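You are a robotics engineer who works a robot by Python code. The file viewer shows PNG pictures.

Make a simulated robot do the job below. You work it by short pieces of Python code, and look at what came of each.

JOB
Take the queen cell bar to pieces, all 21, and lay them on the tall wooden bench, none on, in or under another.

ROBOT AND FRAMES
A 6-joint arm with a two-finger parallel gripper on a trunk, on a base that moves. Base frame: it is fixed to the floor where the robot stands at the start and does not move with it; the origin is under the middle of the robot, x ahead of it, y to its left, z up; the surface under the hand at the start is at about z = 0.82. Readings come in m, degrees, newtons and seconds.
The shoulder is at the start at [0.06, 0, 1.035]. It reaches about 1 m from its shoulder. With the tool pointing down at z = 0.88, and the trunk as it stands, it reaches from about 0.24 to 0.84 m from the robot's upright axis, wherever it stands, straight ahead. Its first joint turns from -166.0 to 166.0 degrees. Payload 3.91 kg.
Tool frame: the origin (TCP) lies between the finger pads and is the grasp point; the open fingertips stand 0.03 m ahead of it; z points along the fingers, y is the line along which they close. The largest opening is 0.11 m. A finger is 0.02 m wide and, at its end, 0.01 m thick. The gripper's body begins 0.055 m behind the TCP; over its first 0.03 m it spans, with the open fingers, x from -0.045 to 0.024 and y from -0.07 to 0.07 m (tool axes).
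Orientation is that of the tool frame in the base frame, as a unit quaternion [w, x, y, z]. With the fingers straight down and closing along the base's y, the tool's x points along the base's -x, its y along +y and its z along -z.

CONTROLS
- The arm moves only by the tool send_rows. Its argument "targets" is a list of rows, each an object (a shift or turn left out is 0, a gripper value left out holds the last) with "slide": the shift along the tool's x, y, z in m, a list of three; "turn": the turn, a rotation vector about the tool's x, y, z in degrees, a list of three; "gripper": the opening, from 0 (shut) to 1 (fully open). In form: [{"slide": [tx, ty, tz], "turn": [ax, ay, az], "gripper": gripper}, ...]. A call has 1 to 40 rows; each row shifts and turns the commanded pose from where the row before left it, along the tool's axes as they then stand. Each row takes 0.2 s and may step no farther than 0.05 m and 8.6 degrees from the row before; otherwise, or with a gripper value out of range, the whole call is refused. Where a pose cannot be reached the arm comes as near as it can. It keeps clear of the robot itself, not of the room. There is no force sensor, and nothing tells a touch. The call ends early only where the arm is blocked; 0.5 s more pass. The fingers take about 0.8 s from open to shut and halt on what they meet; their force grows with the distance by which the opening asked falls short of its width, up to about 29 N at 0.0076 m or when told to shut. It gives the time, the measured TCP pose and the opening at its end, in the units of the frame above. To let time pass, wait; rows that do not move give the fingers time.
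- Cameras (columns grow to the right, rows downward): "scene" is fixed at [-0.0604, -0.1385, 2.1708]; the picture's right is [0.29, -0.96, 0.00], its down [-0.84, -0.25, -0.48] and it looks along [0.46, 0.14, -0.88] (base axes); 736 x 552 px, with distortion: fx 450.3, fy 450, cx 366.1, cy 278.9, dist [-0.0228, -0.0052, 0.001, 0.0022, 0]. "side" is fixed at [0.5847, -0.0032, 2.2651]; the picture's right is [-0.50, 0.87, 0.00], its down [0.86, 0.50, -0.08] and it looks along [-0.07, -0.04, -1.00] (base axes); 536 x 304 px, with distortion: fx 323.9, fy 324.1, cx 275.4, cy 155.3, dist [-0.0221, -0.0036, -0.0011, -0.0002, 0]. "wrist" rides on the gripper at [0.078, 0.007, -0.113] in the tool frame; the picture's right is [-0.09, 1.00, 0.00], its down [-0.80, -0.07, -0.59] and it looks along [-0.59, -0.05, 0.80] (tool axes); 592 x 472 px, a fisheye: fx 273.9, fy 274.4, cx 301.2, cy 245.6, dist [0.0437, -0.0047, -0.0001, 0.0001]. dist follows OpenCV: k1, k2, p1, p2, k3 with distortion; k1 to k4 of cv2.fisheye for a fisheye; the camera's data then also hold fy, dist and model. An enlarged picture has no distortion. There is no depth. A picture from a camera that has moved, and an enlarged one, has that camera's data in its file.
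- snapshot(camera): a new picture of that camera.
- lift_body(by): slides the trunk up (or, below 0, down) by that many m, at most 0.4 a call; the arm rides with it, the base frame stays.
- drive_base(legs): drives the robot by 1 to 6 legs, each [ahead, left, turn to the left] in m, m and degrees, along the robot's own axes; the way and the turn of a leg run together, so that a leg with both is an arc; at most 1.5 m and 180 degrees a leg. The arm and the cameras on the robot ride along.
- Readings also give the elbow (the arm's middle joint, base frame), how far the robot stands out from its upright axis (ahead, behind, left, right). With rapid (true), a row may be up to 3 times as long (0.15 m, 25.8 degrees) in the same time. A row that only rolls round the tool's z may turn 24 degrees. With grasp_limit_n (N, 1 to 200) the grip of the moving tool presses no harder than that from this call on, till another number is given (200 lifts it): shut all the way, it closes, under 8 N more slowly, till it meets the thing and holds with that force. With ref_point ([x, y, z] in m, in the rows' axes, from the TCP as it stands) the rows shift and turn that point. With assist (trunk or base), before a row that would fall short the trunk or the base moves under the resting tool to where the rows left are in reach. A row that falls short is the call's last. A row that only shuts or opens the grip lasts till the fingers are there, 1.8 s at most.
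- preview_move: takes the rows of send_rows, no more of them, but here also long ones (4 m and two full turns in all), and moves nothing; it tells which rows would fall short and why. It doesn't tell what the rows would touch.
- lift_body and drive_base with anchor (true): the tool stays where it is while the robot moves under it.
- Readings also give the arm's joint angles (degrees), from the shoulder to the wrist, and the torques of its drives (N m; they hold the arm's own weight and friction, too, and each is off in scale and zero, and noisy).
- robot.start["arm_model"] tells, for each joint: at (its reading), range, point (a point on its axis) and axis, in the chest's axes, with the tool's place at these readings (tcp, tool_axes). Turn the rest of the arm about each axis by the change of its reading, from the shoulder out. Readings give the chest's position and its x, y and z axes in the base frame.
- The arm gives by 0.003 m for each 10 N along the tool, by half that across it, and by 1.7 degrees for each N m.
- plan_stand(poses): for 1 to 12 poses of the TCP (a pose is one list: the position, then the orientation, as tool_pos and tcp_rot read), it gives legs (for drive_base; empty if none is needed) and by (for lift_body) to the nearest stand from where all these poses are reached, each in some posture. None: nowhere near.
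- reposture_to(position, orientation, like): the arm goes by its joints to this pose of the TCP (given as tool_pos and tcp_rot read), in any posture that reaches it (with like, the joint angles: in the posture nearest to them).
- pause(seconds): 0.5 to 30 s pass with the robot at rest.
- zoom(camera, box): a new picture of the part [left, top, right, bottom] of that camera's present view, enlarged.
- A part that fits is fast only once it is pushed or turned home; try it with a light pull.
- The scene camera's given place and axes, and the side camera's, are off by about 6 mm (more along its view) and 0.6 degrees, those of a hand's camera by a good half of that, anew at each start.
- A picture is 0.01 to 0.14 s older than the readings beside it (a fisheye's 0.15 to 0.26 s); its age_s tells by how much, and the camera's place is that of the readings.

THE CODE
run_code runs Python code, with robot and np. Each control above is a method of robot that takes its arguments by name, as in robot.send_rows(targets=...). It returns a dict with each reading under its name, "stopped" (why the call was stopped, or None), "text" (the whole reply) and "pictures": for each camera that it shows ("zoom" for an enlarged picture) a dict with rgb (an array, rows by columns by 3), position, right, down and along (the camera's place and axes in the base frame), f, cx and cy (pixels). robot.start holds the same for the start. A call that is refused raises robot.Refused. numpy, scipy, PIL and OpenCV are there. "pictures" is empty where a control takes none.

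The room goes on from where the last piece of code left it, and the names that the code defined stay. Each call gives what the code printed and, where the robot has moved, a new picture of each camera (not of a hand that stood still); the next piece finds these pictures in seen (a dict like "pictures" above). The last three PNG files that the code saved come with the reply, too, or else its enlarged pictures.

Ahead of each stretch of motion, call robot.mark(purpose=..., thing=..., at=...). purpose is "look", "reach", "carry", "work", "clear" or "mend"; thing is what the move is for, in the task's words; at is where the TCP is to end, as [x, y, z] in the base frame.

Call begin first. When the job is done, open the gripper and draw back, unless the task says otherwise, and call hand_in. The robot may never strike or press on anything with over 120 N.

Request:
begin()

```text
The code runs in /workdir/runs/start0.
clock: 0.0
tool_pos: [0.4982, 0.0409, 1.1292]
tcp_rot: [0.001, 0.0, 1.0, 0.0]
grip_width: 0.1101
joint angles: [-13.9, 18.9, 0.0, 82.9, 0.0, 78.2, 13.9]
joint torques: [0.27, -13.39, 0.76, -8.05, -0.98, 0.03, -0.03]
elbow: [0.1527, 0.0229, 1.4562]
trunk travel left (down, up): [-0.45, 0.09]
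robot x, y, heading: [-0.0002, -0.0007, 0.3]
stands out: [0.543, 0.28, 0.28, 0.28]
chest position: [0.0006, -0.0001, 1.0349]
chest axes: [[1.0, 0.0, -0.0007], [0.0, 1.0, -0.0002], [0.0007, 0.0002, 1.0]]
at 0 s; pictures: scene, wrist, side
```

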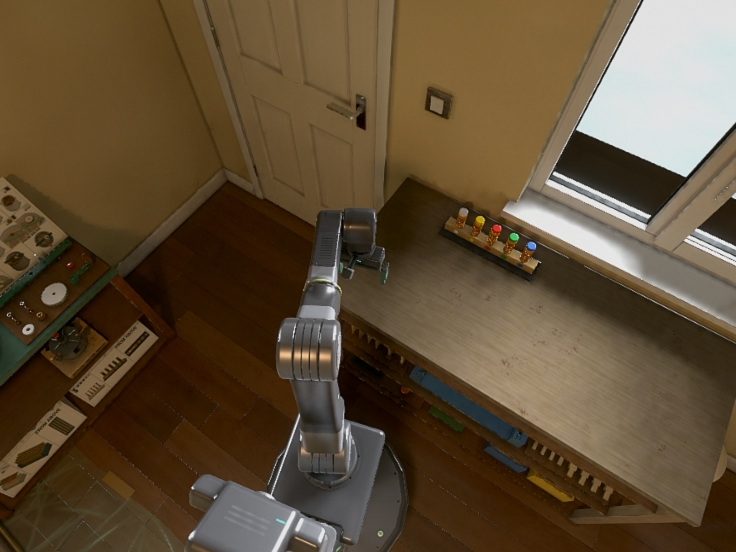

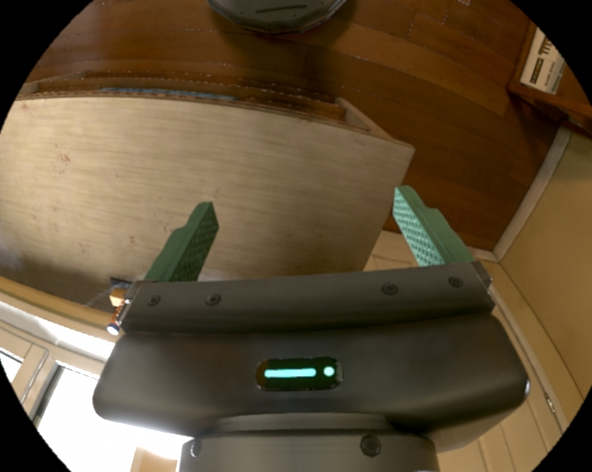

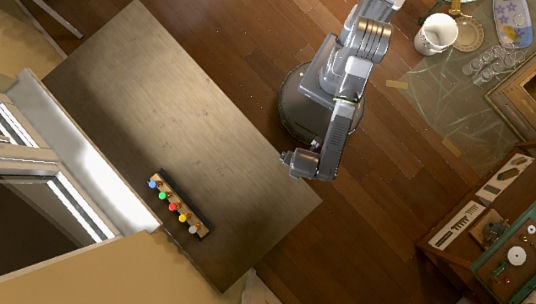

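```python
print(robot.start.keys())
print(robot.start['arm_model'])
from PIL import Image
z=robot.zoom(camera='scene',box=[430,190,555,290]); p=z['pictures']['zoom']; print({k:(v if k!='rgb' else v.shape) for k,v in p.items()})
zs=p
z=robot.zoom(camera='side',box=[135,160,225,250]); p=z['pictures']['zoom']; print({k:(v if k!='rgb' else v.shape) for k,v in p.items()})
zd=p
for k,p in robot.start['pictures'].items(): print(k,{k:(v if k!='rgb' else v.shape) for k,v in p.items()})
```

```text
dict_keys(['stopped', 'text', 'clock', 'tool_pos', 'tcp_rot', 'grip_width', 'joint angles', 'joint torques', 'elbow', 'trunk travel left (down, up)', 'robot x, y, heading', 'stands out', 'chest position', 'chest axes', 'pictures', 'arm_model'])
{'at': [-13.88, 18.91, 0.0, 82.9, 0.0, 78.19, 13.87], 'range': [[-164.0, 164.0], [-84.0, 118.0], [0.0, 0.0], [2.0, 152.0], [-164.0, 164.0], [-115.0, 115.0], [-172.0, 172.0]], 'point': [[0.0594, -0.0002, -0.1798], [0.0592, -0.0002, 0.0002], [0.0997, 0.0098, 0.1222], [0.1483, 0.0218, 0.4232], [0.2479, 0.0464, 0.3508], [0.4962, 0.0406, 0.3009], [0.4962, 0.0407, 0.2309]], 'axis': [[0.0007, 0.0002, -1.0], [-0.2398, 0.9708, 0.0], [0.0, 0.0, 0.0], [-0.2398, 0.9708, 0.0], [0.9504, 0.2348, -0.2039], [-0.2398, 0.9708, 0.0], [0.0007, 0.0002, -1.0]], 'slides': [False, False, False, False, False, False, False], 'tcp': [0.4963, 0.0407, 0.0959], 'tool_axes': [[-1.0, -0.0001, -0.0007], [-0.0001, 1.0, 0.0002], [0.0007, 0.0002, -1.0]]}
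{'position': array([-0.0604, -0.1385,  2.1708]), 'right': array([ 0.2873, -0.9578,  0.    ]), 'down': array([-0.842 , -0.2526, -0.4767]), 'along': array([ 0.4566,  0.137 , -0.8791]), 'f': 2467.1, 'cx': -326.0, 'cy': 489.7, 'age_s': 0.038, 'rgb': (550, 736, 3)}
{'position': array([ 0.5847, -0.0032,  2.2651]), 'right': array([-0.4982,  0.867 ,  0.    ]), 'down': array([ 0.8643,  0.4967, -0.0789]), 'along': array([-0.0684, -0.0393, -0.9969]), 'f': 1094.6, 'cx': 592.0, 'cy': -16.1, 'age_s': 0.042, 'rgb': (306, 536, 3)}
scene {'position': array([-0.0604, -0.1385,  2.1708]), 'right': array([ 0.2873, -0.9578,  0.    ]), 'down': array([-0.842 , -0.2526, -0.4767]), 'along': array([ 0.4566,  0.137 , -0.8791]), 'f': 450.3, 'cx': 366.1, 'cy': 278.9, 'fy': 450.0, 'dist': array([-0.0228, -0.0052,  0.001 ,  0.0022,  0.    ]), 'model': 'radial', 'age_s': 0.038, 'rgb': (552, 736, 3)}
wrist {'position': array([0.4201, 0.0495, 1.243 ]), 'right': array([8.88e-02, 9.96e-01, 3.00e-04]), 'down': array([ 0.8029, -0.0718,  0.5917]), 'along': array([ 0.5894, -0.0523, -0.8061]), 'f': 273.9, 'cx': 301.2, 'cy': 245.6, 'fy': 274.4, 'dist': array([ 0.0437, -0.0047, -0.0001,  0.0001]), 'model': 'fisheye', 'age_s': 0.207, 'rgb': (472, 592, 3)}
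side {'position': array([ 0.5847, -0.0032,  2.2651]), 'right': array([-0.4982,  0.867 ,  0.    ]), 'down': array([ 0.8643,  0.4967, -0.0789]), 'along': array([-0.0684, -0.0393, -0.9969]), 'f': 323.9, 'cx': 275.4, 'cy': 155.3, 'fy': 324.1, 'dist': array([-0.0221, -0.0036, -0.0011, -0.0002,  0.    ]), 'model': 'radial', 'age_s': 0.042, 'rgb': (304, 536, 3)}
at 0 s; pictures: 002_zoom.png, 003_zoom.png
```

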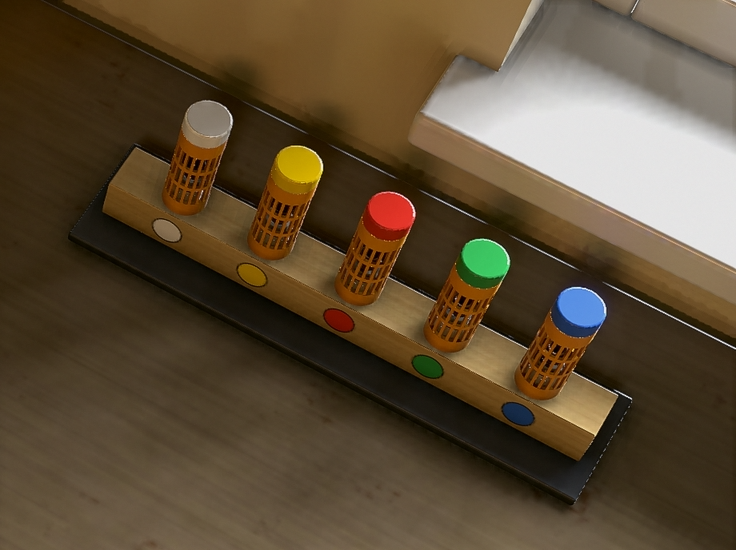

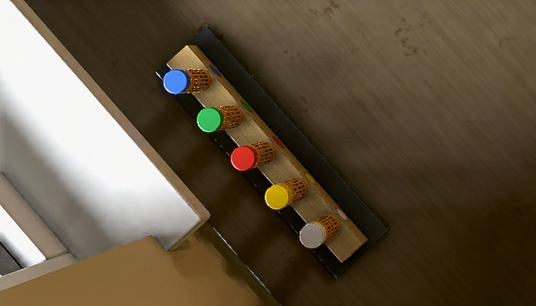

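```python
def sv(name,rgb,scale=1):
    im=Image.fromarray(np.asarray(rgb).astype(np.uint8))
    if scale!=1: im=im.resize((int(im.width*scale),int(im.height*scale)),Image.LANCZOS)
    im.save(name)
def bright(rgb,g=0.6): return (255*(rgb/255.)**g).astype(np.uint8)
Z={}
for n,c,b in [('a','scene',[440,200,500,255]),('b','scene',[490,222,550,285]),('c','side',[140,165,190,215])]:
    Z[n]=robot.zoom(camera=c,box=b)['pictures']['zoom']
    sv(n+'.png',bright(Z[n]['rgb'],0.7),1.5)
    print({k:(v if k!='rgb' else v.shape) for k,v in Z[n].items()})
```

```text
{'position': array([-0.0604, -0.1385,  2.1708]), 'right': array([ 0.2873, -0.9578,  0.    ]), 'down': array([-0.842 , -0.2526, -0.4767]), 'along': array([ 0.4566,  0.137 , -0.8791]), 'f': 4482.6, 'cx': -667.3, 'cy': 788.2, 'age_s': 0.038, 'rgb': (550, 736, 3)}
{'position': array([-0.0604, -0.1385,  2.1708]), 'right': array([ 0.2873, -0.9578,  0.    ]), 'down': array([-0.842 , -0.2526, -0.4767]), 'along': array([ 0.4566,  0.137 , -0.8791]), 'f': 3921.5, 'cx': -974.0, 'cy': 497.7, 'age_s': 0.038, 'rgb': (550, 736, 3)}
{'position': array([ 0.5847, -0.0032,  2.2651]), 'right': array([-0.4982,  0.867 ,  0.    ]), 'down': array([ 0.8643,  0.4967, -0.0789]), 'along': array([-0.0684, -0.0393, -0.9969]), 'f': 1973.2, 'cx': 943.0, 'cy': -59.5, 'age_s': 0.042, 'rgb': (306, 536, 3)}
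at 0 s; pictures: a.png, b.png, c.png
```

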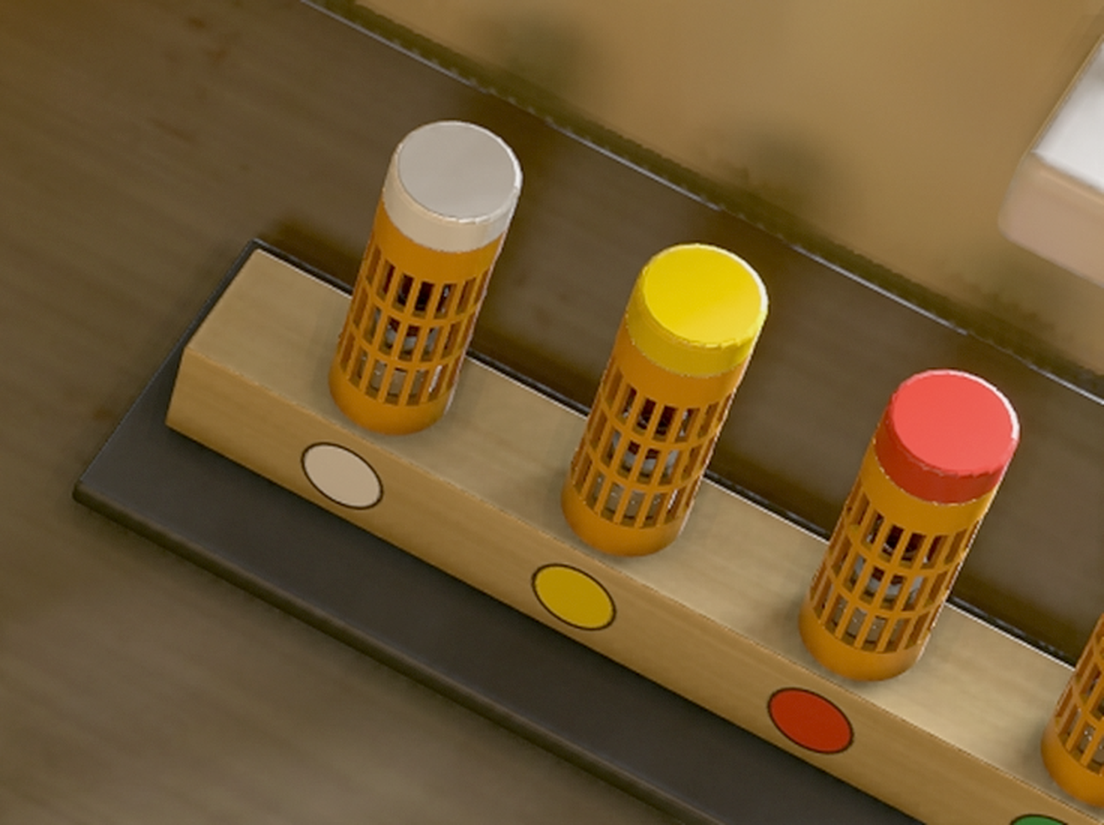

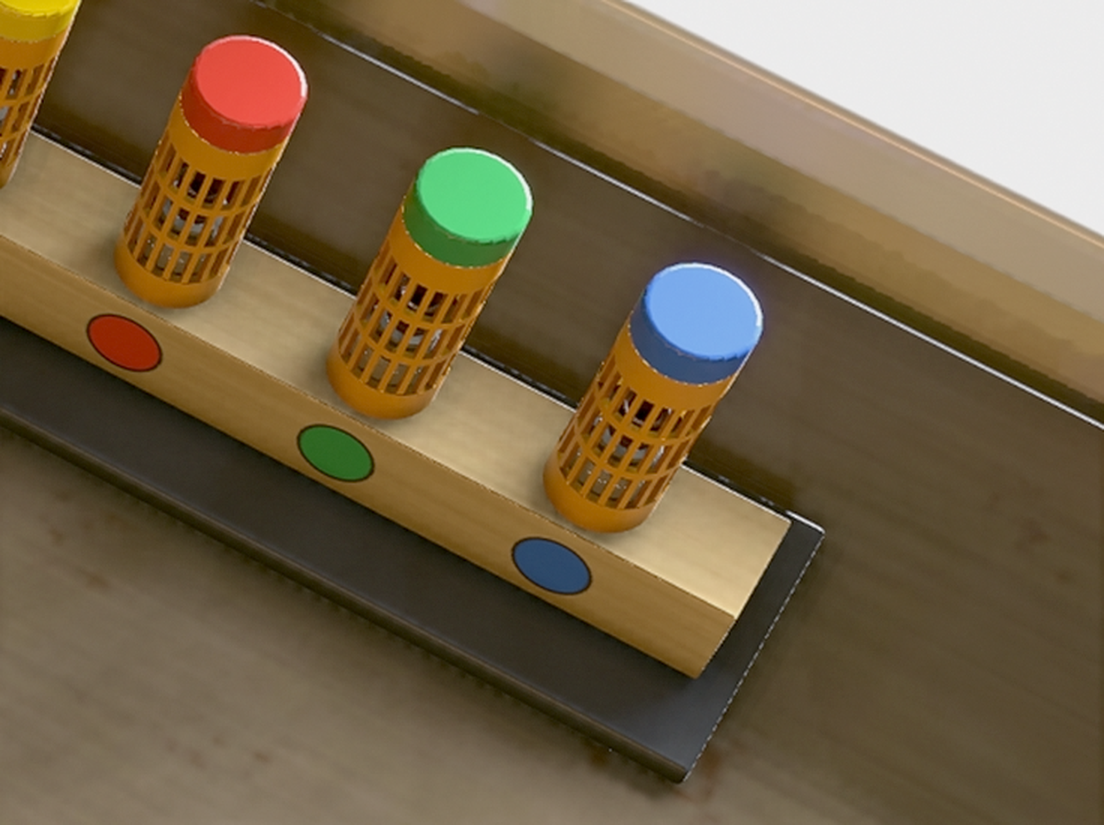

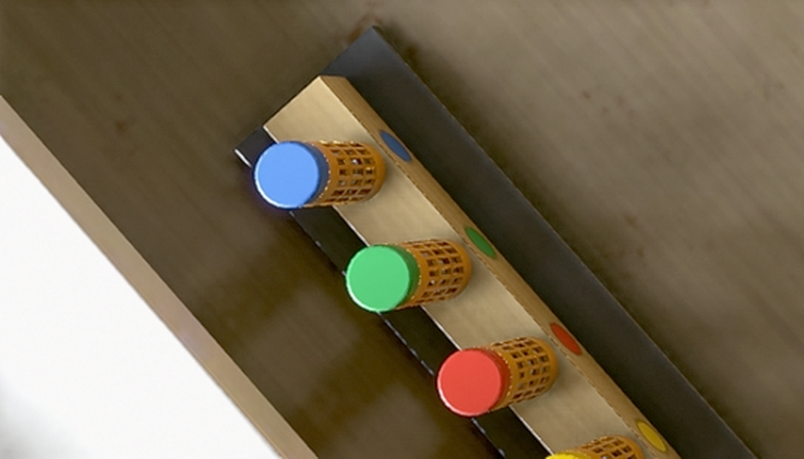

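```python
import cv2
from scipy.spatial.transform import Rotation as Rot
np.set_printoptions(precision=4,suppress=True,linewidth=150)
def camR(p): return np.array([p['right'],p['down'],p['along']]).T
def ray(p,uv):
    K=np.array([[p['f'],0,p['cx']],[0,p.get('fy',p['f']),p['cy']],[0,0,1.]])
    pts=np.array(uv,float).reshape(-1,1,2)
    m=p.get('model')
    if m=='fisheye': n=cv2.fisheye.undistortPoints(pts,K,np.array(p['dist'],float))
    elif m=='radial': n=cv2.undistortPoints(pts,K,np.array(p['dist'],float))
    else: n=cv2.undistortPoints(pts,K,None)
    d=camR(p)@np.array([n[0,0,0],n[0,0,1],1.]); return np.array(p['position'],float),d/np.linalg.norm(d)
def proj(p,X):
    X=np.array(X,float).reshape(-1,3); c=(X-p['position'])@camR(p)
    K=np.array([[p['f'],0,p['cx']],[0,p.get('fy',p['f']),p['cy']],[0,0,1.]])
    m=p.get('model')
    if m=='fisheye': u,_=cv2.fisheye.projectPoints(c.reshape(-1,1,3),np.zeros(3),np.zeros(3),K,np.array(p['dist'],float))
    else: u,_=cv2.projectPoints(c.reshape(-1,1,3),np.zeros(3),np.zeros(3),K,np.array(p['dist'],float) if m else None)
    return u.reshape(-1,2)
def tri(*rs):
    A=np.zeros((3,3));b=np.zeros(3)
    for o,d in rs:
        M=np.eye(3)-np.outer(d,d);A+=M;b+=M@o
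    X=np.linalg.solve(A,b)
    return X,[round(float(np.linalg.norm(np.cross(X-o,d))),4) for o,d in rs]
def onz(p,uv,z):
    o,d=ray(p,uv); return o+d*(z-o[2])/d[2]
pairs={'white':((208,119),(312,235)),'yellow':((299,164),(277,197)),'red':((391,211),(243,158)),'green':((485,259),(209,120)),'blue':((581,307),(175,82)),
'barFR':((595,434),(197,45.5)),'barBR':((618,396),(167,67)),'barBL':((139,149),(342,263)),'barFL':((108,189),(365,240)),
'plFR':((575,499),(208,27)),'plBR':((632,399),(155,74)),'plFL':((69,235),(389,231))}
for k,(a,b) in pairs.items(): print(k,*tri(ray(zs,a),ray(zd,b)))
S=robot.start['pictures']
for k,(a,b) in {'benchFL':(None,(322,202)),'benchBL':((409,177),(223,293)),'benchFR':((700,526),(137,-1))}.items():
    if a: print(k,*tri(ray(S['scene'],a),ray(S['side'],b)))
    print(onz(S['side'],b,0.82))
```

```text
white [ 0.9178 -0.1908  0.9482] [0.0034, 0.0034]
yellow [ 0.9005 -0.25    0.9479] [0.0032, 0.0032]
red [ 0.8811 -0.3086  0.9492] [0.0031, 0.0031]
green [ 0.863  -0.3674  0.9487] [0.003, 0.003]
blue [ 0.8445 -0.4258  0.95  ] [0.0031, 0.0031]
barFR [ 0.8071 -0.4557  0.8769] [0.0029, 0.0029]
barBR [ 0.8514 -0.4751  0.8602] [0.0018, 0.0018]
barBL [ 0.9518 -0.1543  0.8588] [0.0019, 0.0019]
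barFL [ 0.9114 -0.1424  0.8635] [0.0029, 0.0029]
plFR [ 0.7847 -0.4635  0.8385] [0.0017, 0.0017]
plBR [ 0.8721 -0.4923  0.8315] [0.003, 0.003]
plFL [ 0.8945 -0.1253  0.8276] [0.0026, 0.0026]
[0.5626 0.2222 0.82  ]
benchBL [1.1193 0.0416 0.8233] [0.0, 0.0]
[1.1205 0.0417 0.82  ]
benchFR [ 0.1755 -0.9841  0.833 ] [0.0027, 0.0027]
[ 0.172  -0.9897  0.82  ]
at 0 s; pictures: none, as the robot has not moved
```

```python
Z={}
for n,c,b in [('a','scene',[300,280,736,552]),('b','side',[120,0,400,230]),('c','wrist',[0,0,450,220])]:
    Z[n]=robot.zoom(camera=c,box=b)['pictures']['zoom']
    sv(n+'.png',bright(Z[n]['rgb'],0.55),1.5)
print('sill corner',*tri(ray(zs,(412,128)),ray(zd,(207,215))))
print('sill corner back',*tri(ray(zs,(458,57)),ray(zd,(168,250))))
```

```text
sill corner [ 0.9661 -0.3155  0.9255] [0.004, 0.004]
sill corner back [ 1.0222 -0.3331  0.9342] [0.0033, 0.0033]
at 0 s; pictures: a.png, b.png, c.png
```

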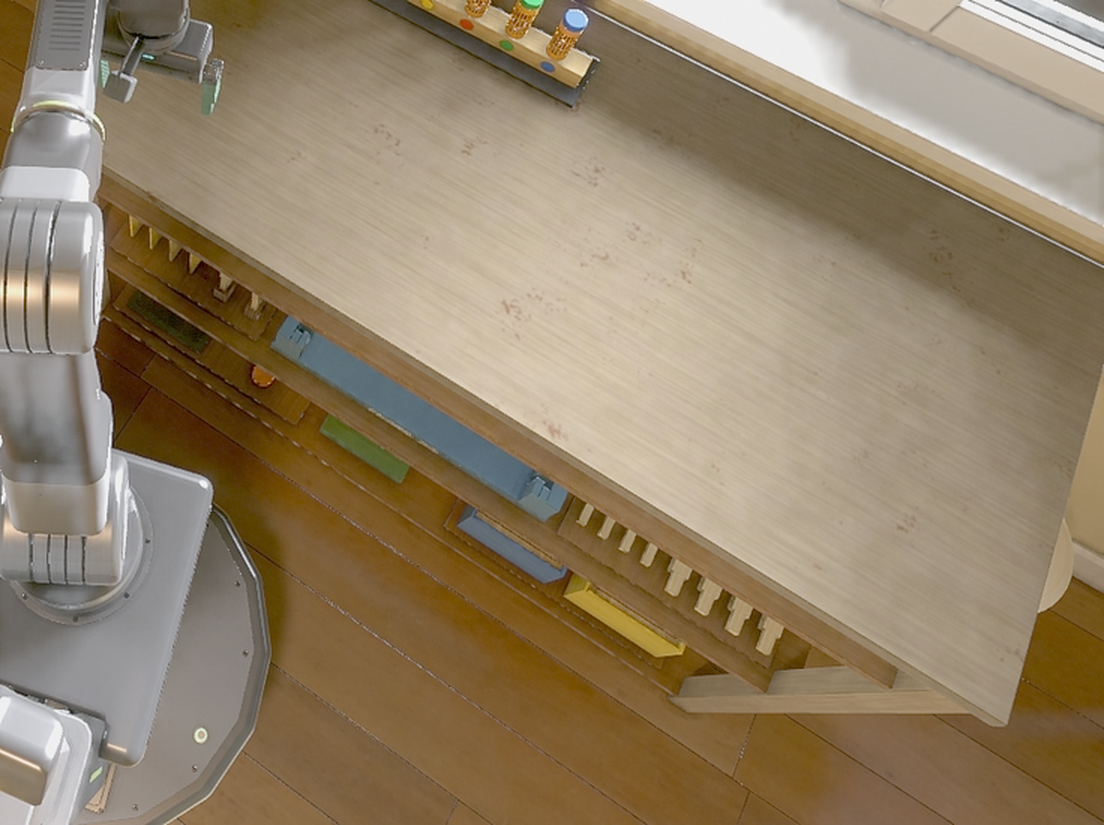

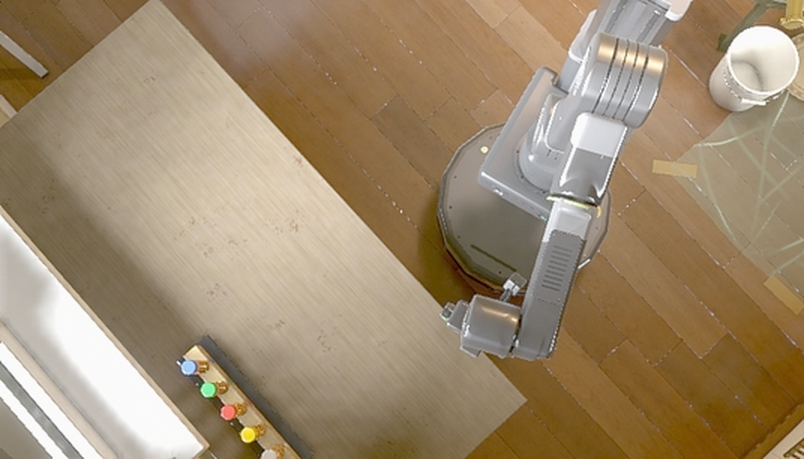

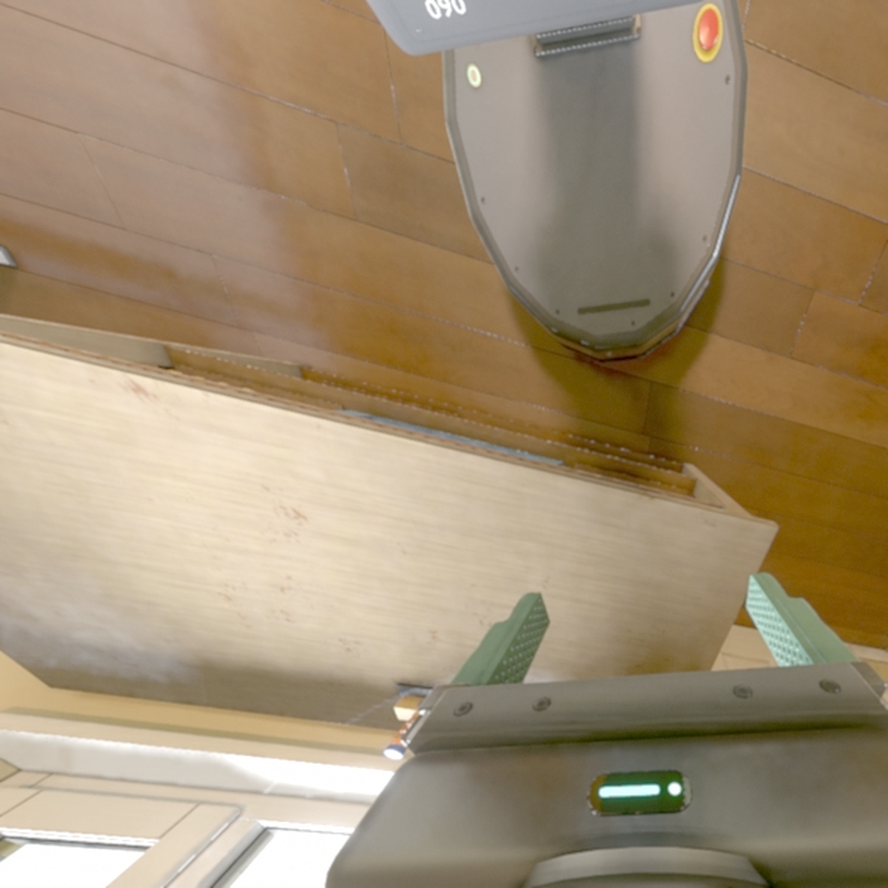

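```python
TH=np.radians(-17.6)
U=np.array([np.cos(TH),np.sin(TH),0]);V=np.array([-np.sin(TH),np.cos(TH),0]);W=np.array([0,0,1.])
BR=np.array([U,V,W]).T
def tob(X): return np.array(X)@BR
def frb(b): return BR@np.array(b,float)
print('foot R',tob(onz(Z['a'],(672/1.5,700/1.5),0)))
print('foot L',tob(onz(Z['c'],(684/1.5,464/1.5),0)))
for k,(a,b) in pairs.items(): print(k,tob(tri(ray(zs,a),ray(zd,b))[0]))
print(tob([0.5626,0.2222,0.82]),tob([0.172,-0.9897,0.82]),tob([1.1205,0.0417,0.82]))
def qof(R):
    q=Rot.from_matrix(R).as_quat(); return [float(q[3]),float(q[0]),float(q[1]),float(q[2])]
def Rof(q): return Rot.from_quat([q[1],q[2],q[3],q[0]]).as_matrix()
RD=np.array([-U,V,-W]).T
poses=[list(map(float,frb([0.935,v,z])))+qof(RD) for v in(0.097,-0.15) for z in (0.89,1.06)]+[list(map(float,frb([0.7,v,0.85])))+qof(RD) for v in (0.15,-0.2)]
print(robot.plan_stand(poses=poses))
```

```text
foot R [ 0.4802 -0.8624  0.    ]
foot L [0.471  0.3484 0.    ]
white [0.9325 0.0957 0.9482]
yellow [0.9339 0.034  0.9479]
red [ 0.9332 -0.0278  0.9492]
green [ 0.9337 -0.0892  0.9487]
blue [ 0.9337 -0.1505  0.95  ]
barFR [ 0.9071 -0.1903  0.8769]
barBR [ 0.9552 -0.1954  0.8602]
barBL [0.9539 0.1407 0.8588]
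barFL [0.9118 0.1398 0.8635]
plFR [ 0.8881 -0.2045  0.8385]
plBR [ 0.9802 -0.2056  0.8315]
plFL [0.8905 0.1511 0.8276]
[0.4691 0.3819 0.82  ] [ 0.4632 -0.8914  0.82  ] [1.0554 0.3786 0.82  ]
{'stopped': None, 'text': 'legs: None\nby: None', 'legs': None, 'by': None, 'pictures': {}}
at 0 s; pictures: scene, wrist, side
```

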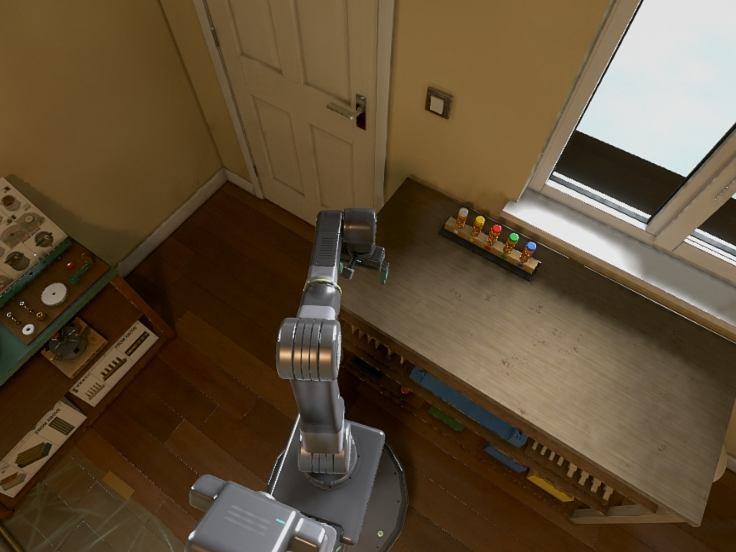

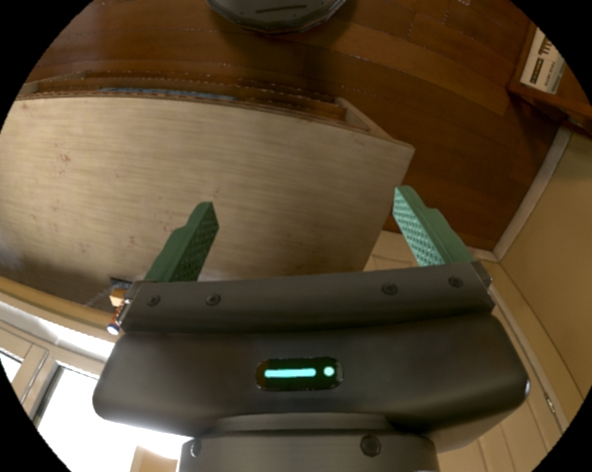

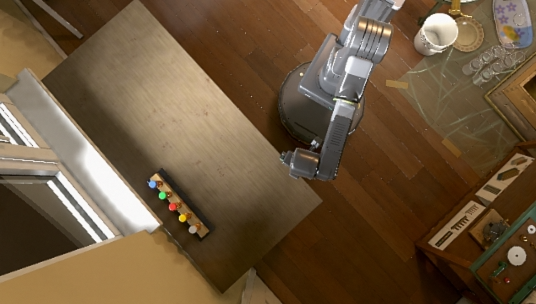

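```python
from scipy.optimize import least_squares
AM=robot.start['arm_model']
def fk(q):
    p=np.array(AM['tcp'],float);R=np.array(AM['tool_axes'],float).T
    for i in range(6,-1,-1):
        a=np.array(AM['axis'][i],float)
        if np.linalg.norm(a)<0.5: continue
        r=Rot.from_rotvec(a/np.linalg.norm(a)*np.radians(q[i]-AM['at'][i])).as_matrix()
        o=np.array(AM['point'][i]); p=o+r@(p-o); R=r@R
    return p,R
idx=[0,1,3,4,5,6]
def ik(p,R,q0=None):
    q0=np.array(AM['at'] if q0 is None else q0,float)
    def f(x):
        q=q0.copy();q[idx]=x;pp,RR=fk(q)
        return np.r_[pp-p,0.2*Rot.from_matrix(RR@R.T).as_rotvec()]
    lo=np.array(AM['range'])[idx,0];hi=np.array(AM['range'])[idx,1]
    s=least_squares(f,q0[idx],bounds=(lo,hi),x_scale=50,xtol=1e-12,ftol=1e-12,gtol=1e-14)
    q=q0.copy();q[idx]=s.x;return q.round(1),round(np.linalg.norm(s.fun),4)
R0=np.diag([-1.,1,-1])
for zc in (1.035,1.12):
  for z in (0.88,0.97,1.03,1.06):
    print(zc,z,ik(np.array([0.785,0.125,z-zc]),R0))
for ps in (poses[:1],poses[:2],[poses[0],poses[2]]):
    print(robot.plan_stand(poses=ps)['text'])
```

```text
1.035 0.88 (array([-14.9,  72.2,   0. ,  30.8,  -0. ,  77. ,  14.9]), np.float64(0.0))
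1.035 0.97 (array([-14.9,  67.4,   0. ,  26.2,  -0. ,  86.5,  14.9]), np.float64(0.0))
1.035 1.03 (array([-14.9,  65.7,   0. ,  20.2,  -0. ,  94.2,  14.9]), np.float64(0.0))
1.035 1.06 (array([-14.9,  65.5,   0. ,  15.8,  -0. ,  98.8,  14.9]), np.float64(0.0))
1.12 0.88 (array([-14.9,  78.7,   0. ,  31.1,  -0. ,  70.2,  14.9]), np.float64(0.0))
1.12 0.97 (array([-14.9,  71.9,   0. ,  30.6,  -0. ,  77.5,  14.9]), np.float64(0.0))
1.12 1.03 (array([-14.9,  68.5,   0. ,  28. ,  -0. ,  83.6,  14.9]), np.float64(0.0))
1.12 1.06 (array([-14.9,  67.2,   0. ,  25.8,  -0. ,  87.1,  14.9]), np.float64(0.0))
legs: [[0.15, -0.075, 0.0]]
by: 0.0
legs: [[0.825, 0.45, 0.0], [0.0, 0.0, -15.0]]
by: 0.0
legs: [[0.15, -0.075, 0.0]]
by: 0.0
at 0 s; pictures: scene, wrist, side
```

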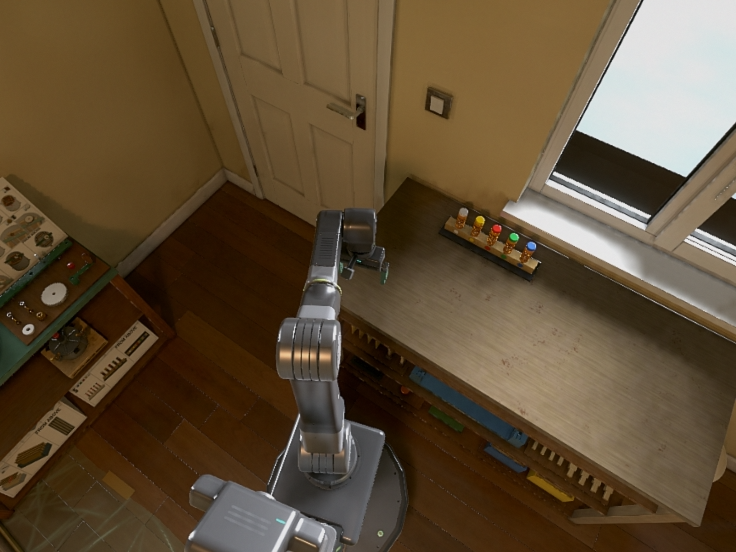

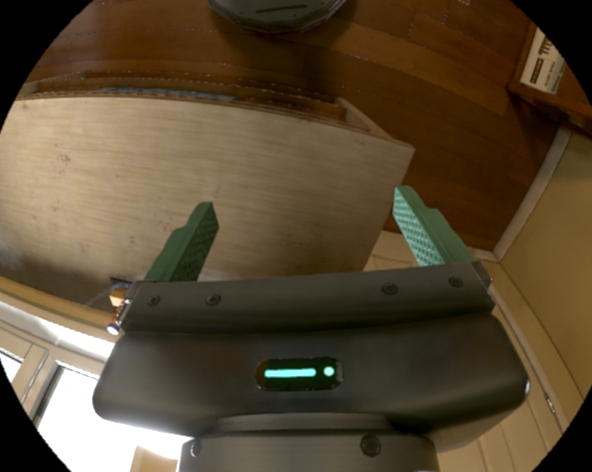

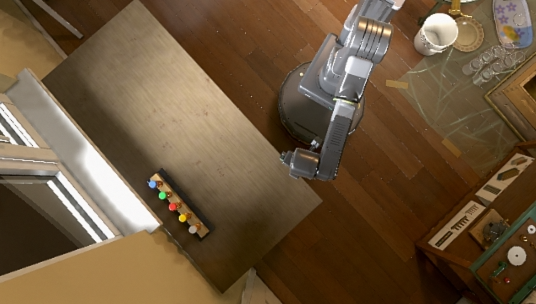

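```python
robot.mark(purpose='reach',thing='queen cell bar',at=[0.62,-0.18,1.129])
r=robot.drive_base(legs=[[0.146,-0.049,-17.8]])
print(r['text'])
print(tob(r['tool_pos']),tob(r['chest position']))
```

```text
clock: 1.7
tool_pos: [0.625, -0.1856, 1.1294]
tcp_rot: [0.0, 0.156, 0.988, 0.001]
grip_width: 0.1101
joint angles: [-13.9, 18.9, 0.0, 82.8, 0.0, 78.3, 13.9]
joint torques: [0.49, -13.78, 0.74, -8.18, -1.02, 0.03, -0.02]
elbow: [0.2887, -0.0954, 1.4566]
trunk travel left (down, up): [-0.45, 0.09]
robot x, y, heading: [0.1367, -0.0716, -17.9]
stands out: [0.543, 0.28, 0.28, 0.28]
chest position: [0.1381, -0.0713, 1.0357]
chest axes: [[0.951, -0.3091, -0.0009], [0.3091, 0.951, -0.0002], [0.0009, -0.0001, 1.0]]
[0.6519 0.0121 1.1294] [ 0.1532 -0.0262  1.0357]
at 2 s; pictures: scene, wrist, side
```

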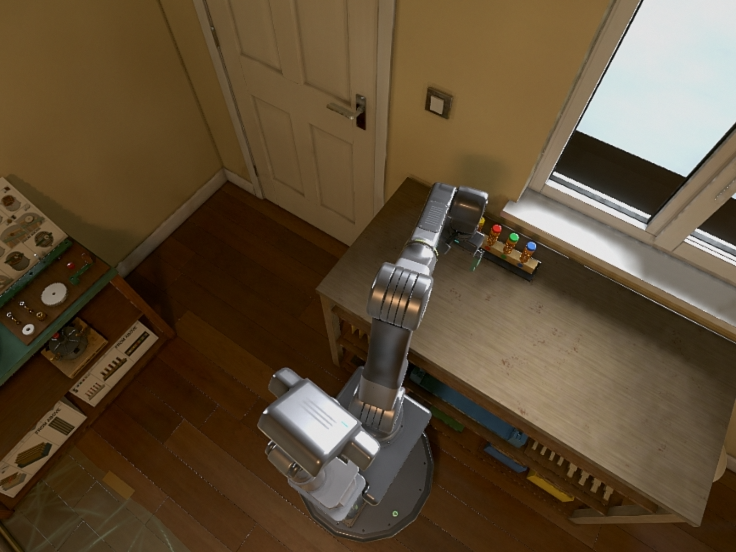

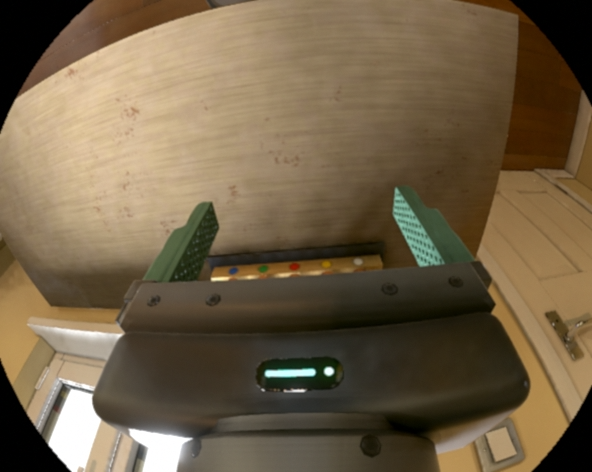

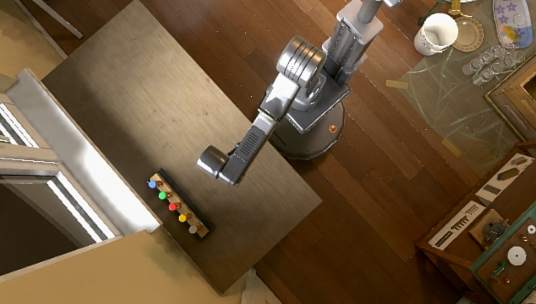

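```python
st=r
def toolT(s): return np.array(s['tool_pos'],float),Rof(s['tcp_rot'])
print(st['tcp_rot'],st['tool_pos'],{k:(v if k!='rgb' else v.shape) for k,v in seen['wrist'].items()})
C1={}
for n,c,b in [('a','wrist',[150,180,250,280]),('b','wrist',[370,170,470,270]),('c','scene',[430,215,510,285])]:
    C1[n]=robot.zoom(camera=c,box=b)['pictures']['zoom']
    sv(n+'.png',bright(C1[n]['rgb'],0.7),1.5)
    print({k:(v if k!='rgb' else v.shape) for k,v in C1[n].items()})
p,R=toolT(st)
tips=[p+R@np.array([x,y,0.03]) for y in(-0.065,-0.055,0.055,0.065) for x in(-0.01,0.01)]
for n in 'abc': print(n,(proj(C1[n],tips)*1.5).round(0).tolist())
C1['bar']=robot.zoom(camera='wrist',box=[200,220,400,300])['pictures']['zoom']; st1=st
```

```text
[0.0, 0.156, 0.988, 0.001] [0.625, -0.1856, 1.1294] {'position': array([ 0.5524, -0.1538,  1.2438]), 'right': array([ 0.3922,  0.9199, -0.0023]), 'down': array([ 0.7411, -0.3145,  0.5933]), 'along': array([ 0.545 , -0.2344, -0.805 ]), 'f': 273.9, 'cx': 301.2, 'cy': 245.6, 'fy': 274.4, 'dist': array([ 0.0437, -0.0047, -0.0001,  0.0001]), 'model': 'fisheye', 'age_s': 0.19, 'rgb': (472, 592, 3)}
{'position': array([ 0.5524, -0.1538,  1.2438]), 'right': array([ 0.3922,  0.9199, -0.0023]), 'down': array([ 0.7411, -0.3145,  0.5933]), 'along': array([ 0.545 , -0.2344, -0.805 ]), 'f': 1378.8, 'cx': 852.4, 'cy': 384.7, 'age_s': 0.19, 'rgb': (592, 592, 3)}
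{'position': array([ 0.5524, -0.1538,  1.2438]), 'right': array([ 0.3922,  0.9199, -0.0023]), 'down': array([ 0.7411, -0.3145,  0.5933]), 'along': array([ 0.545 , -0.2344, -0.805 ]), 'f': 1297.8, 'cx': -333.3, 'cy': 437.4, 'age_s': 0.19, 'rgb': (592, 592, 3)}
{'position': array([-0.0604, -0.1385,  2.1708]), 'right': array([ 0.2873, -0.9578,  0.    ]), 'down': array([-0.842 , -0.2526, -0.4767]), 'along': array([ 0.4566,  0.137 , -0.8791]), 'f': 3527.4, 'cx': -446.3, 'cy': 502.3, 'age_s': 0.054, 'rgb': (550, 736, 3)}
a [[510.0, 465.0], [431.0, 251.0], [627.0, 457.0], [556.0, 241.0], [1967.0, 357.0], [1996.0, 125.0], [2094.0, 347.0], [2133.0, 114.0]]
b [[-1223.0, 551.0], [-1298.0, 349.0], [-1113.0, 543.0], [-1180.0, 340.0], [148.0, 449.0], [175.0, 230.0], [268.0, 440.0], [304.0, 220.0]]
c [[621.0, 628.0], [580.0, 690.0], [583.0, 607.0], [542.0, 669.0], [176.0, 381.0], [133.0, 439.0], [140.0, 361.0], [97.0, 419.0]]
at 2 s; pictures: a.png, b.png, c.png
```

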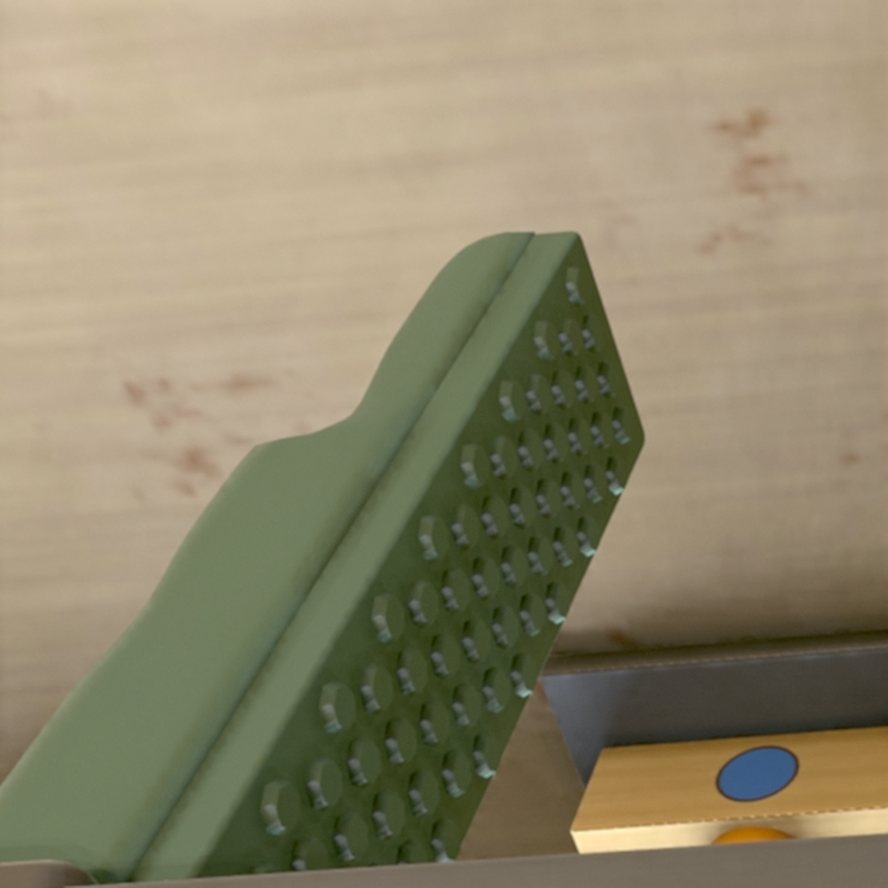

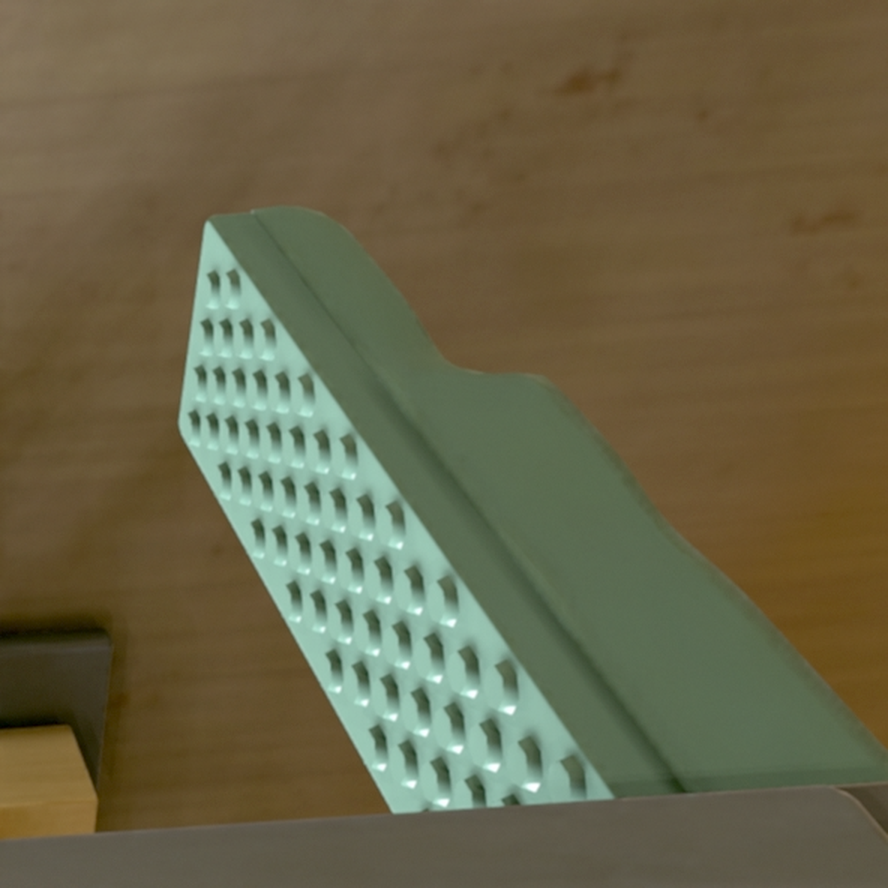

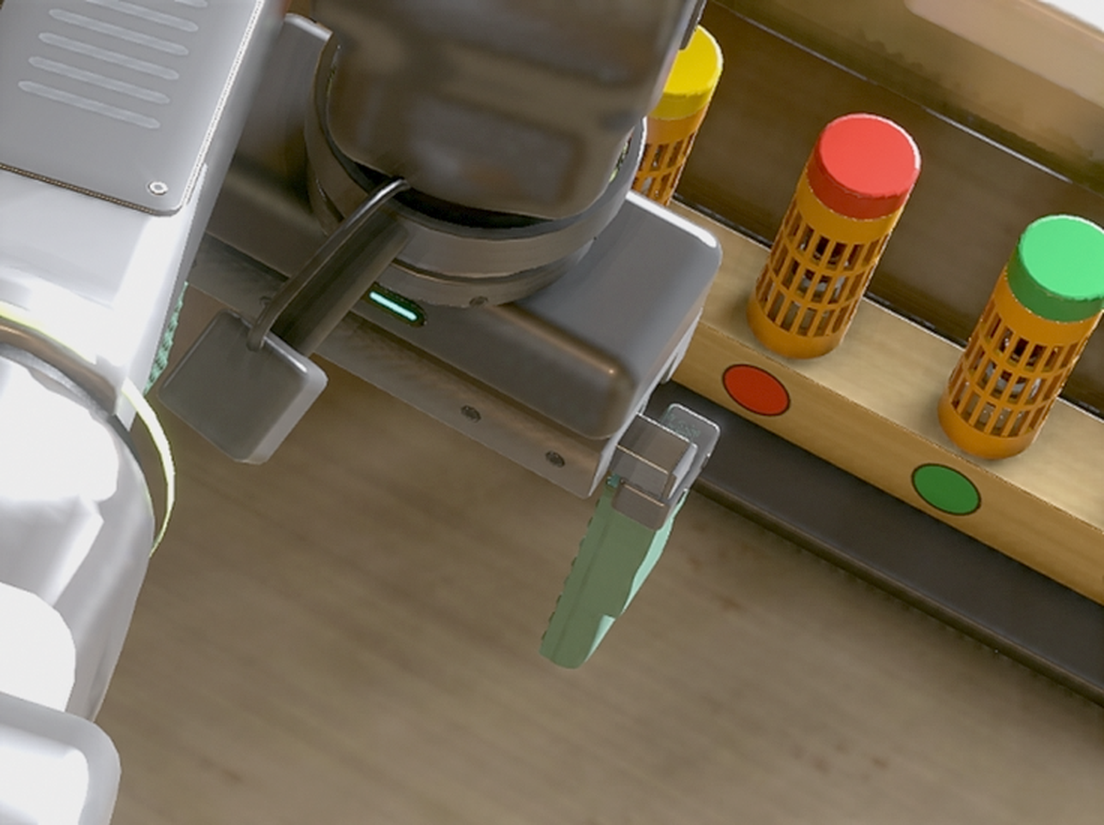

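```python
LOG=[]
def plan(p0,pts,vmax=0.04,acc=0.016,blend=0.03,vend=0.0):
    """polyline with rounded corners -> positions per 0.2 s row, eased in and out"""
    P=[np.array(p0,float)]+[np.array(p,float) for p in pts]
    D=[P[0]]
    for i in range(1,len(P)-1):
        a,b,c=P[i-1],P[i],P[i+1]
        bl=blend[i-1] if isinstance(blend,(list,tuple)) else blend
        la=np.linalg.norm(b-a);lc=np.linalg.norm(c-b)
        s=b+(a-b)/la*min(bl,la*(0.98 if i==1 else 0.5));e=b+(c-b)/lc*min(bl,lc*(0.98 if i==len(P)-2 else 0.5))
        for t in np.linspace(0,1,16): D.append((1-t)**2*s+2*t*(1-t)*b+t*t*e)
    D.append(P[-1]);D=np.array(D)
    s=np.r_[0,np.cumsum(np.linalg.norm(np.diff(D,axis=0),axis=1))]
    ss=np.linspace(0,s[-1],400);Q=np.array([np.interp(ss,s,D[:,k]) for k in range(3)]).T
    ds=ss[1]-ss[0]
    T=np.gradient(Q,ds,axis=0);k=np.linalg.norm(np.gradient(T,ds,axis=0),axis=1)
    k=np.convolve(k,np.ones(9)/9,'same')
    v=np.minimum(vmax,np.sqrt(acc/np.maximum(k,1e-6)));v[0]=1e-4;v[-1]=max(vend,1e-4)
    for i in range(1,400): v[i]=min(v[i],np.sqrt(v[i-1]**2+2*acc*ds))
    for i in range(398,-1,-1): v[i]=min(v[i],np.sqrt(v[i+1]**2+2*acc*0.6*ds))
    t=np.r_[0,np.cumsum(2*ds/(v[1:]+v[:-1]))]
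    n=max(1,int(np.ceil(t[-1])))
    tt=np.linspace(0,t[-1],n+1)[1:]
    return [np.array([np.interp(x,t,Q[:,k]) for k in range(3)]) for x in tt]
CMD={'p':tob(st['tool_pos']),'R':toolT(st)[1],'g':1.0}
def mkrows(ps,R1=None,gs=None,Rs=None):
    p=frb(CMD['p']);R=CMD['R'];R0=R;rows=[];n=len(ps)
    rv=Rot.from_matrix(R0.T@(R0 if R1 is None else R1)).as_rotvec()
    for i,b in enumerate(ps):
        t=(i+1)/n;t=t*t*(3-2*t)
        Rn=Rs[i] if Rs is not None else R0@Rot.from_rotvec(rv*t).as_matrix()
        q=frb(b)
        row={'slide':[float(x) for x in R.T@(q-p)],'turn':[float(x) for x in np.degrees(Rot.from_matrix(R.T@Rn).as_rotvec())]}
        if gs is not None and gs[i] is not None: row['gripper']=float(gs[i])
        rows.append(row);p=q;R=Rn
    return rows,R
def send(ps,R1=None,gs=None,Rs=None,quiet=False,**kw):
    global st
    rows,R=mkrows(ps,R1,gs,Rs)
    st=robot.send_rows(targets=rows,**kw)
    CMD['p']=np.array(ps[-1],float);CMD['R']=R
    p,Rm=toolT(st)
    e=np.degrees(Rot.from_matrix(Rm@R.T).as_rotvec())
    LOG.append({k:v for k,v in st.items() if k!='pictures'})
    if not quiet or st['stopped']: print('t',st['clock'],'n',len(rows),'cmd',CMD['p'],'err mm',((tob(p)-CMD['p'])*1000).round(1),'deg',tob(e).round(2),'w',st['grip_width'],'tq',st['joint torques'],'stop',st['stopped'])
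    return st
def mark(purpose,thing,b): robot.mark(purpose=purpose,thing=thing,at=[round(float(x),4) for x in frb(b)])
G=lambda w:w/0.11
tgt=[0.932,0.0957,1.005]
ps=plan(CMD['p'],[[0.89,0.085,1.03],tgt],blend=0.08)
gs=[1+(G(0.046)-1)*min(1,(i+1)/6) for i in range(len(ps))]
print(robot.preview_move(targets=mkrows(ps,RD,gs)[0])['text'])
mark('reach','white cap',tgt)
send(ps,RD,gs);print(st['text'])
```

```text
every row is in reach
t 5.3 n 12 cmd [0.932  0.0957 1.005 ] err mm [-2.1 -1.6  0. ] deg [-0.26  0.19  0.11] w 0.046 tq [0.23, -28.98, 0.8, -8.68, -1.0, 0.01, -0.01] stop None
clock: 5.3
tool_pos: [0.9148, -0.1915, 1.005]
tcp_rot: [-0.002, 0.152, 0.988, -0.002]
grip_width: 0.046
joint angles: [-15.1, 63.8, 0.0, 27.4, -0.2, 88.9, 14.6]
joint torques: [0.23, -28.98, 0.8, -8.68, -1.0, 0.01, -0.01]
elbow: [0.5576, -0.1065, 1.269]
joints allow a turn about the tool's z of: [150.0, -180.0]
trunk travel left (down, up): [-0.45, 0.09]
robot x, y, heading: [0.1368, -0.0716, -17.9]
stands out: [0.822, 0.28, 0.28, 0.28]
chest position: [0.1398, -0.0713, 1.0348]
chest axes: [[0.9511, -0.309, -0.0021], [0.309, 0.9511, -0.0006], [0.0021, -0.0001, 1.0]]
at 5 s; pictures: scene, wrist, side
```

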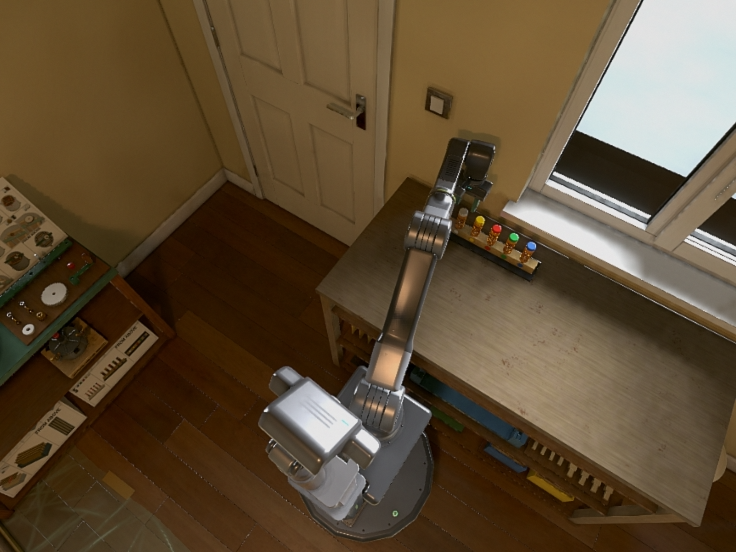

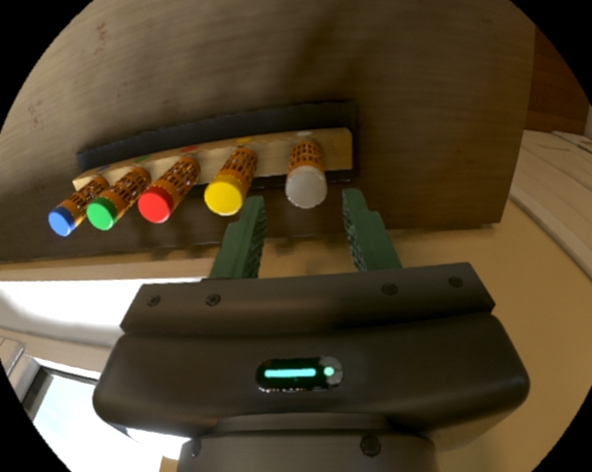

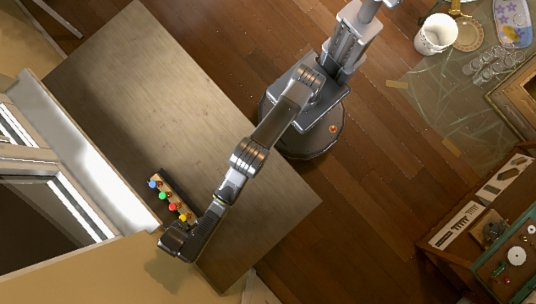

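```python
C2={};st2=st
for n,c,b in [('a','wrist',[240,90,390,240]),('b','wrist',[120,110,270,260]),('c','wrist',[35,130,155,250])]:
    C2[n]=robot.zoom(camera=c,box=b)['pictures']['zoom']
    sv(n+'.png',bright(C2[n]['rgb'],0.6),1.5)
    print({k:(v if k!='rgb' else v.shape) for k,v in C2[n].items()})
C2['s']=robot.zoom(camera='scene',box=[430,170,510,250])['pictures']['zoom']
C2['full']=seen['wrist']
```

```text
{'position': array([ 0.8435, -0.161 ,  1.119 ]), 'right': array([ 0.3849,  0.9229, -0.0069]), 'down': array([ 0.7454, -0.3064,  0.592 ]), 'along': array([ 0.5443, -0.233 , -0.8059]), 'f': 941.4, 'cx': 239.1, 'cy': 611.1, 'age_s': 0.187, 'rgb': (592, 592, 3)}
{'position': array([ 0.8435, -0.161 ,  1.119 ]), 'right': array([ 0.3849,  0.9229, -0.0069]), 'down': array([ 0.7454, -0.3064,  0.592 ]), 'along': array([ 0.5443, -0.233 , -0.8059]), 'f': 824.7, 'cx': 686.3, 'cy': 527.3, 'age_s': 0.187, 'rgb': (592, 592, 3)}
{'position': array([ 0.8435, -0.161 ,  1.119 ]), 'right': array([ 0.3849,  0.9229, -0.0069]), 'down': array([ 0.7454, -0.3064,  0.592 ]), 'along': array([ 0.5443, -0.233 , -0.8059]), 'f': 653.8, 'cx': 972.6, 'cy': 499.3, 'age_s': 0.187, 'rgb': (592, 592, 3)}
at 5 s; pictures: a.png, b.png, c.png
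```

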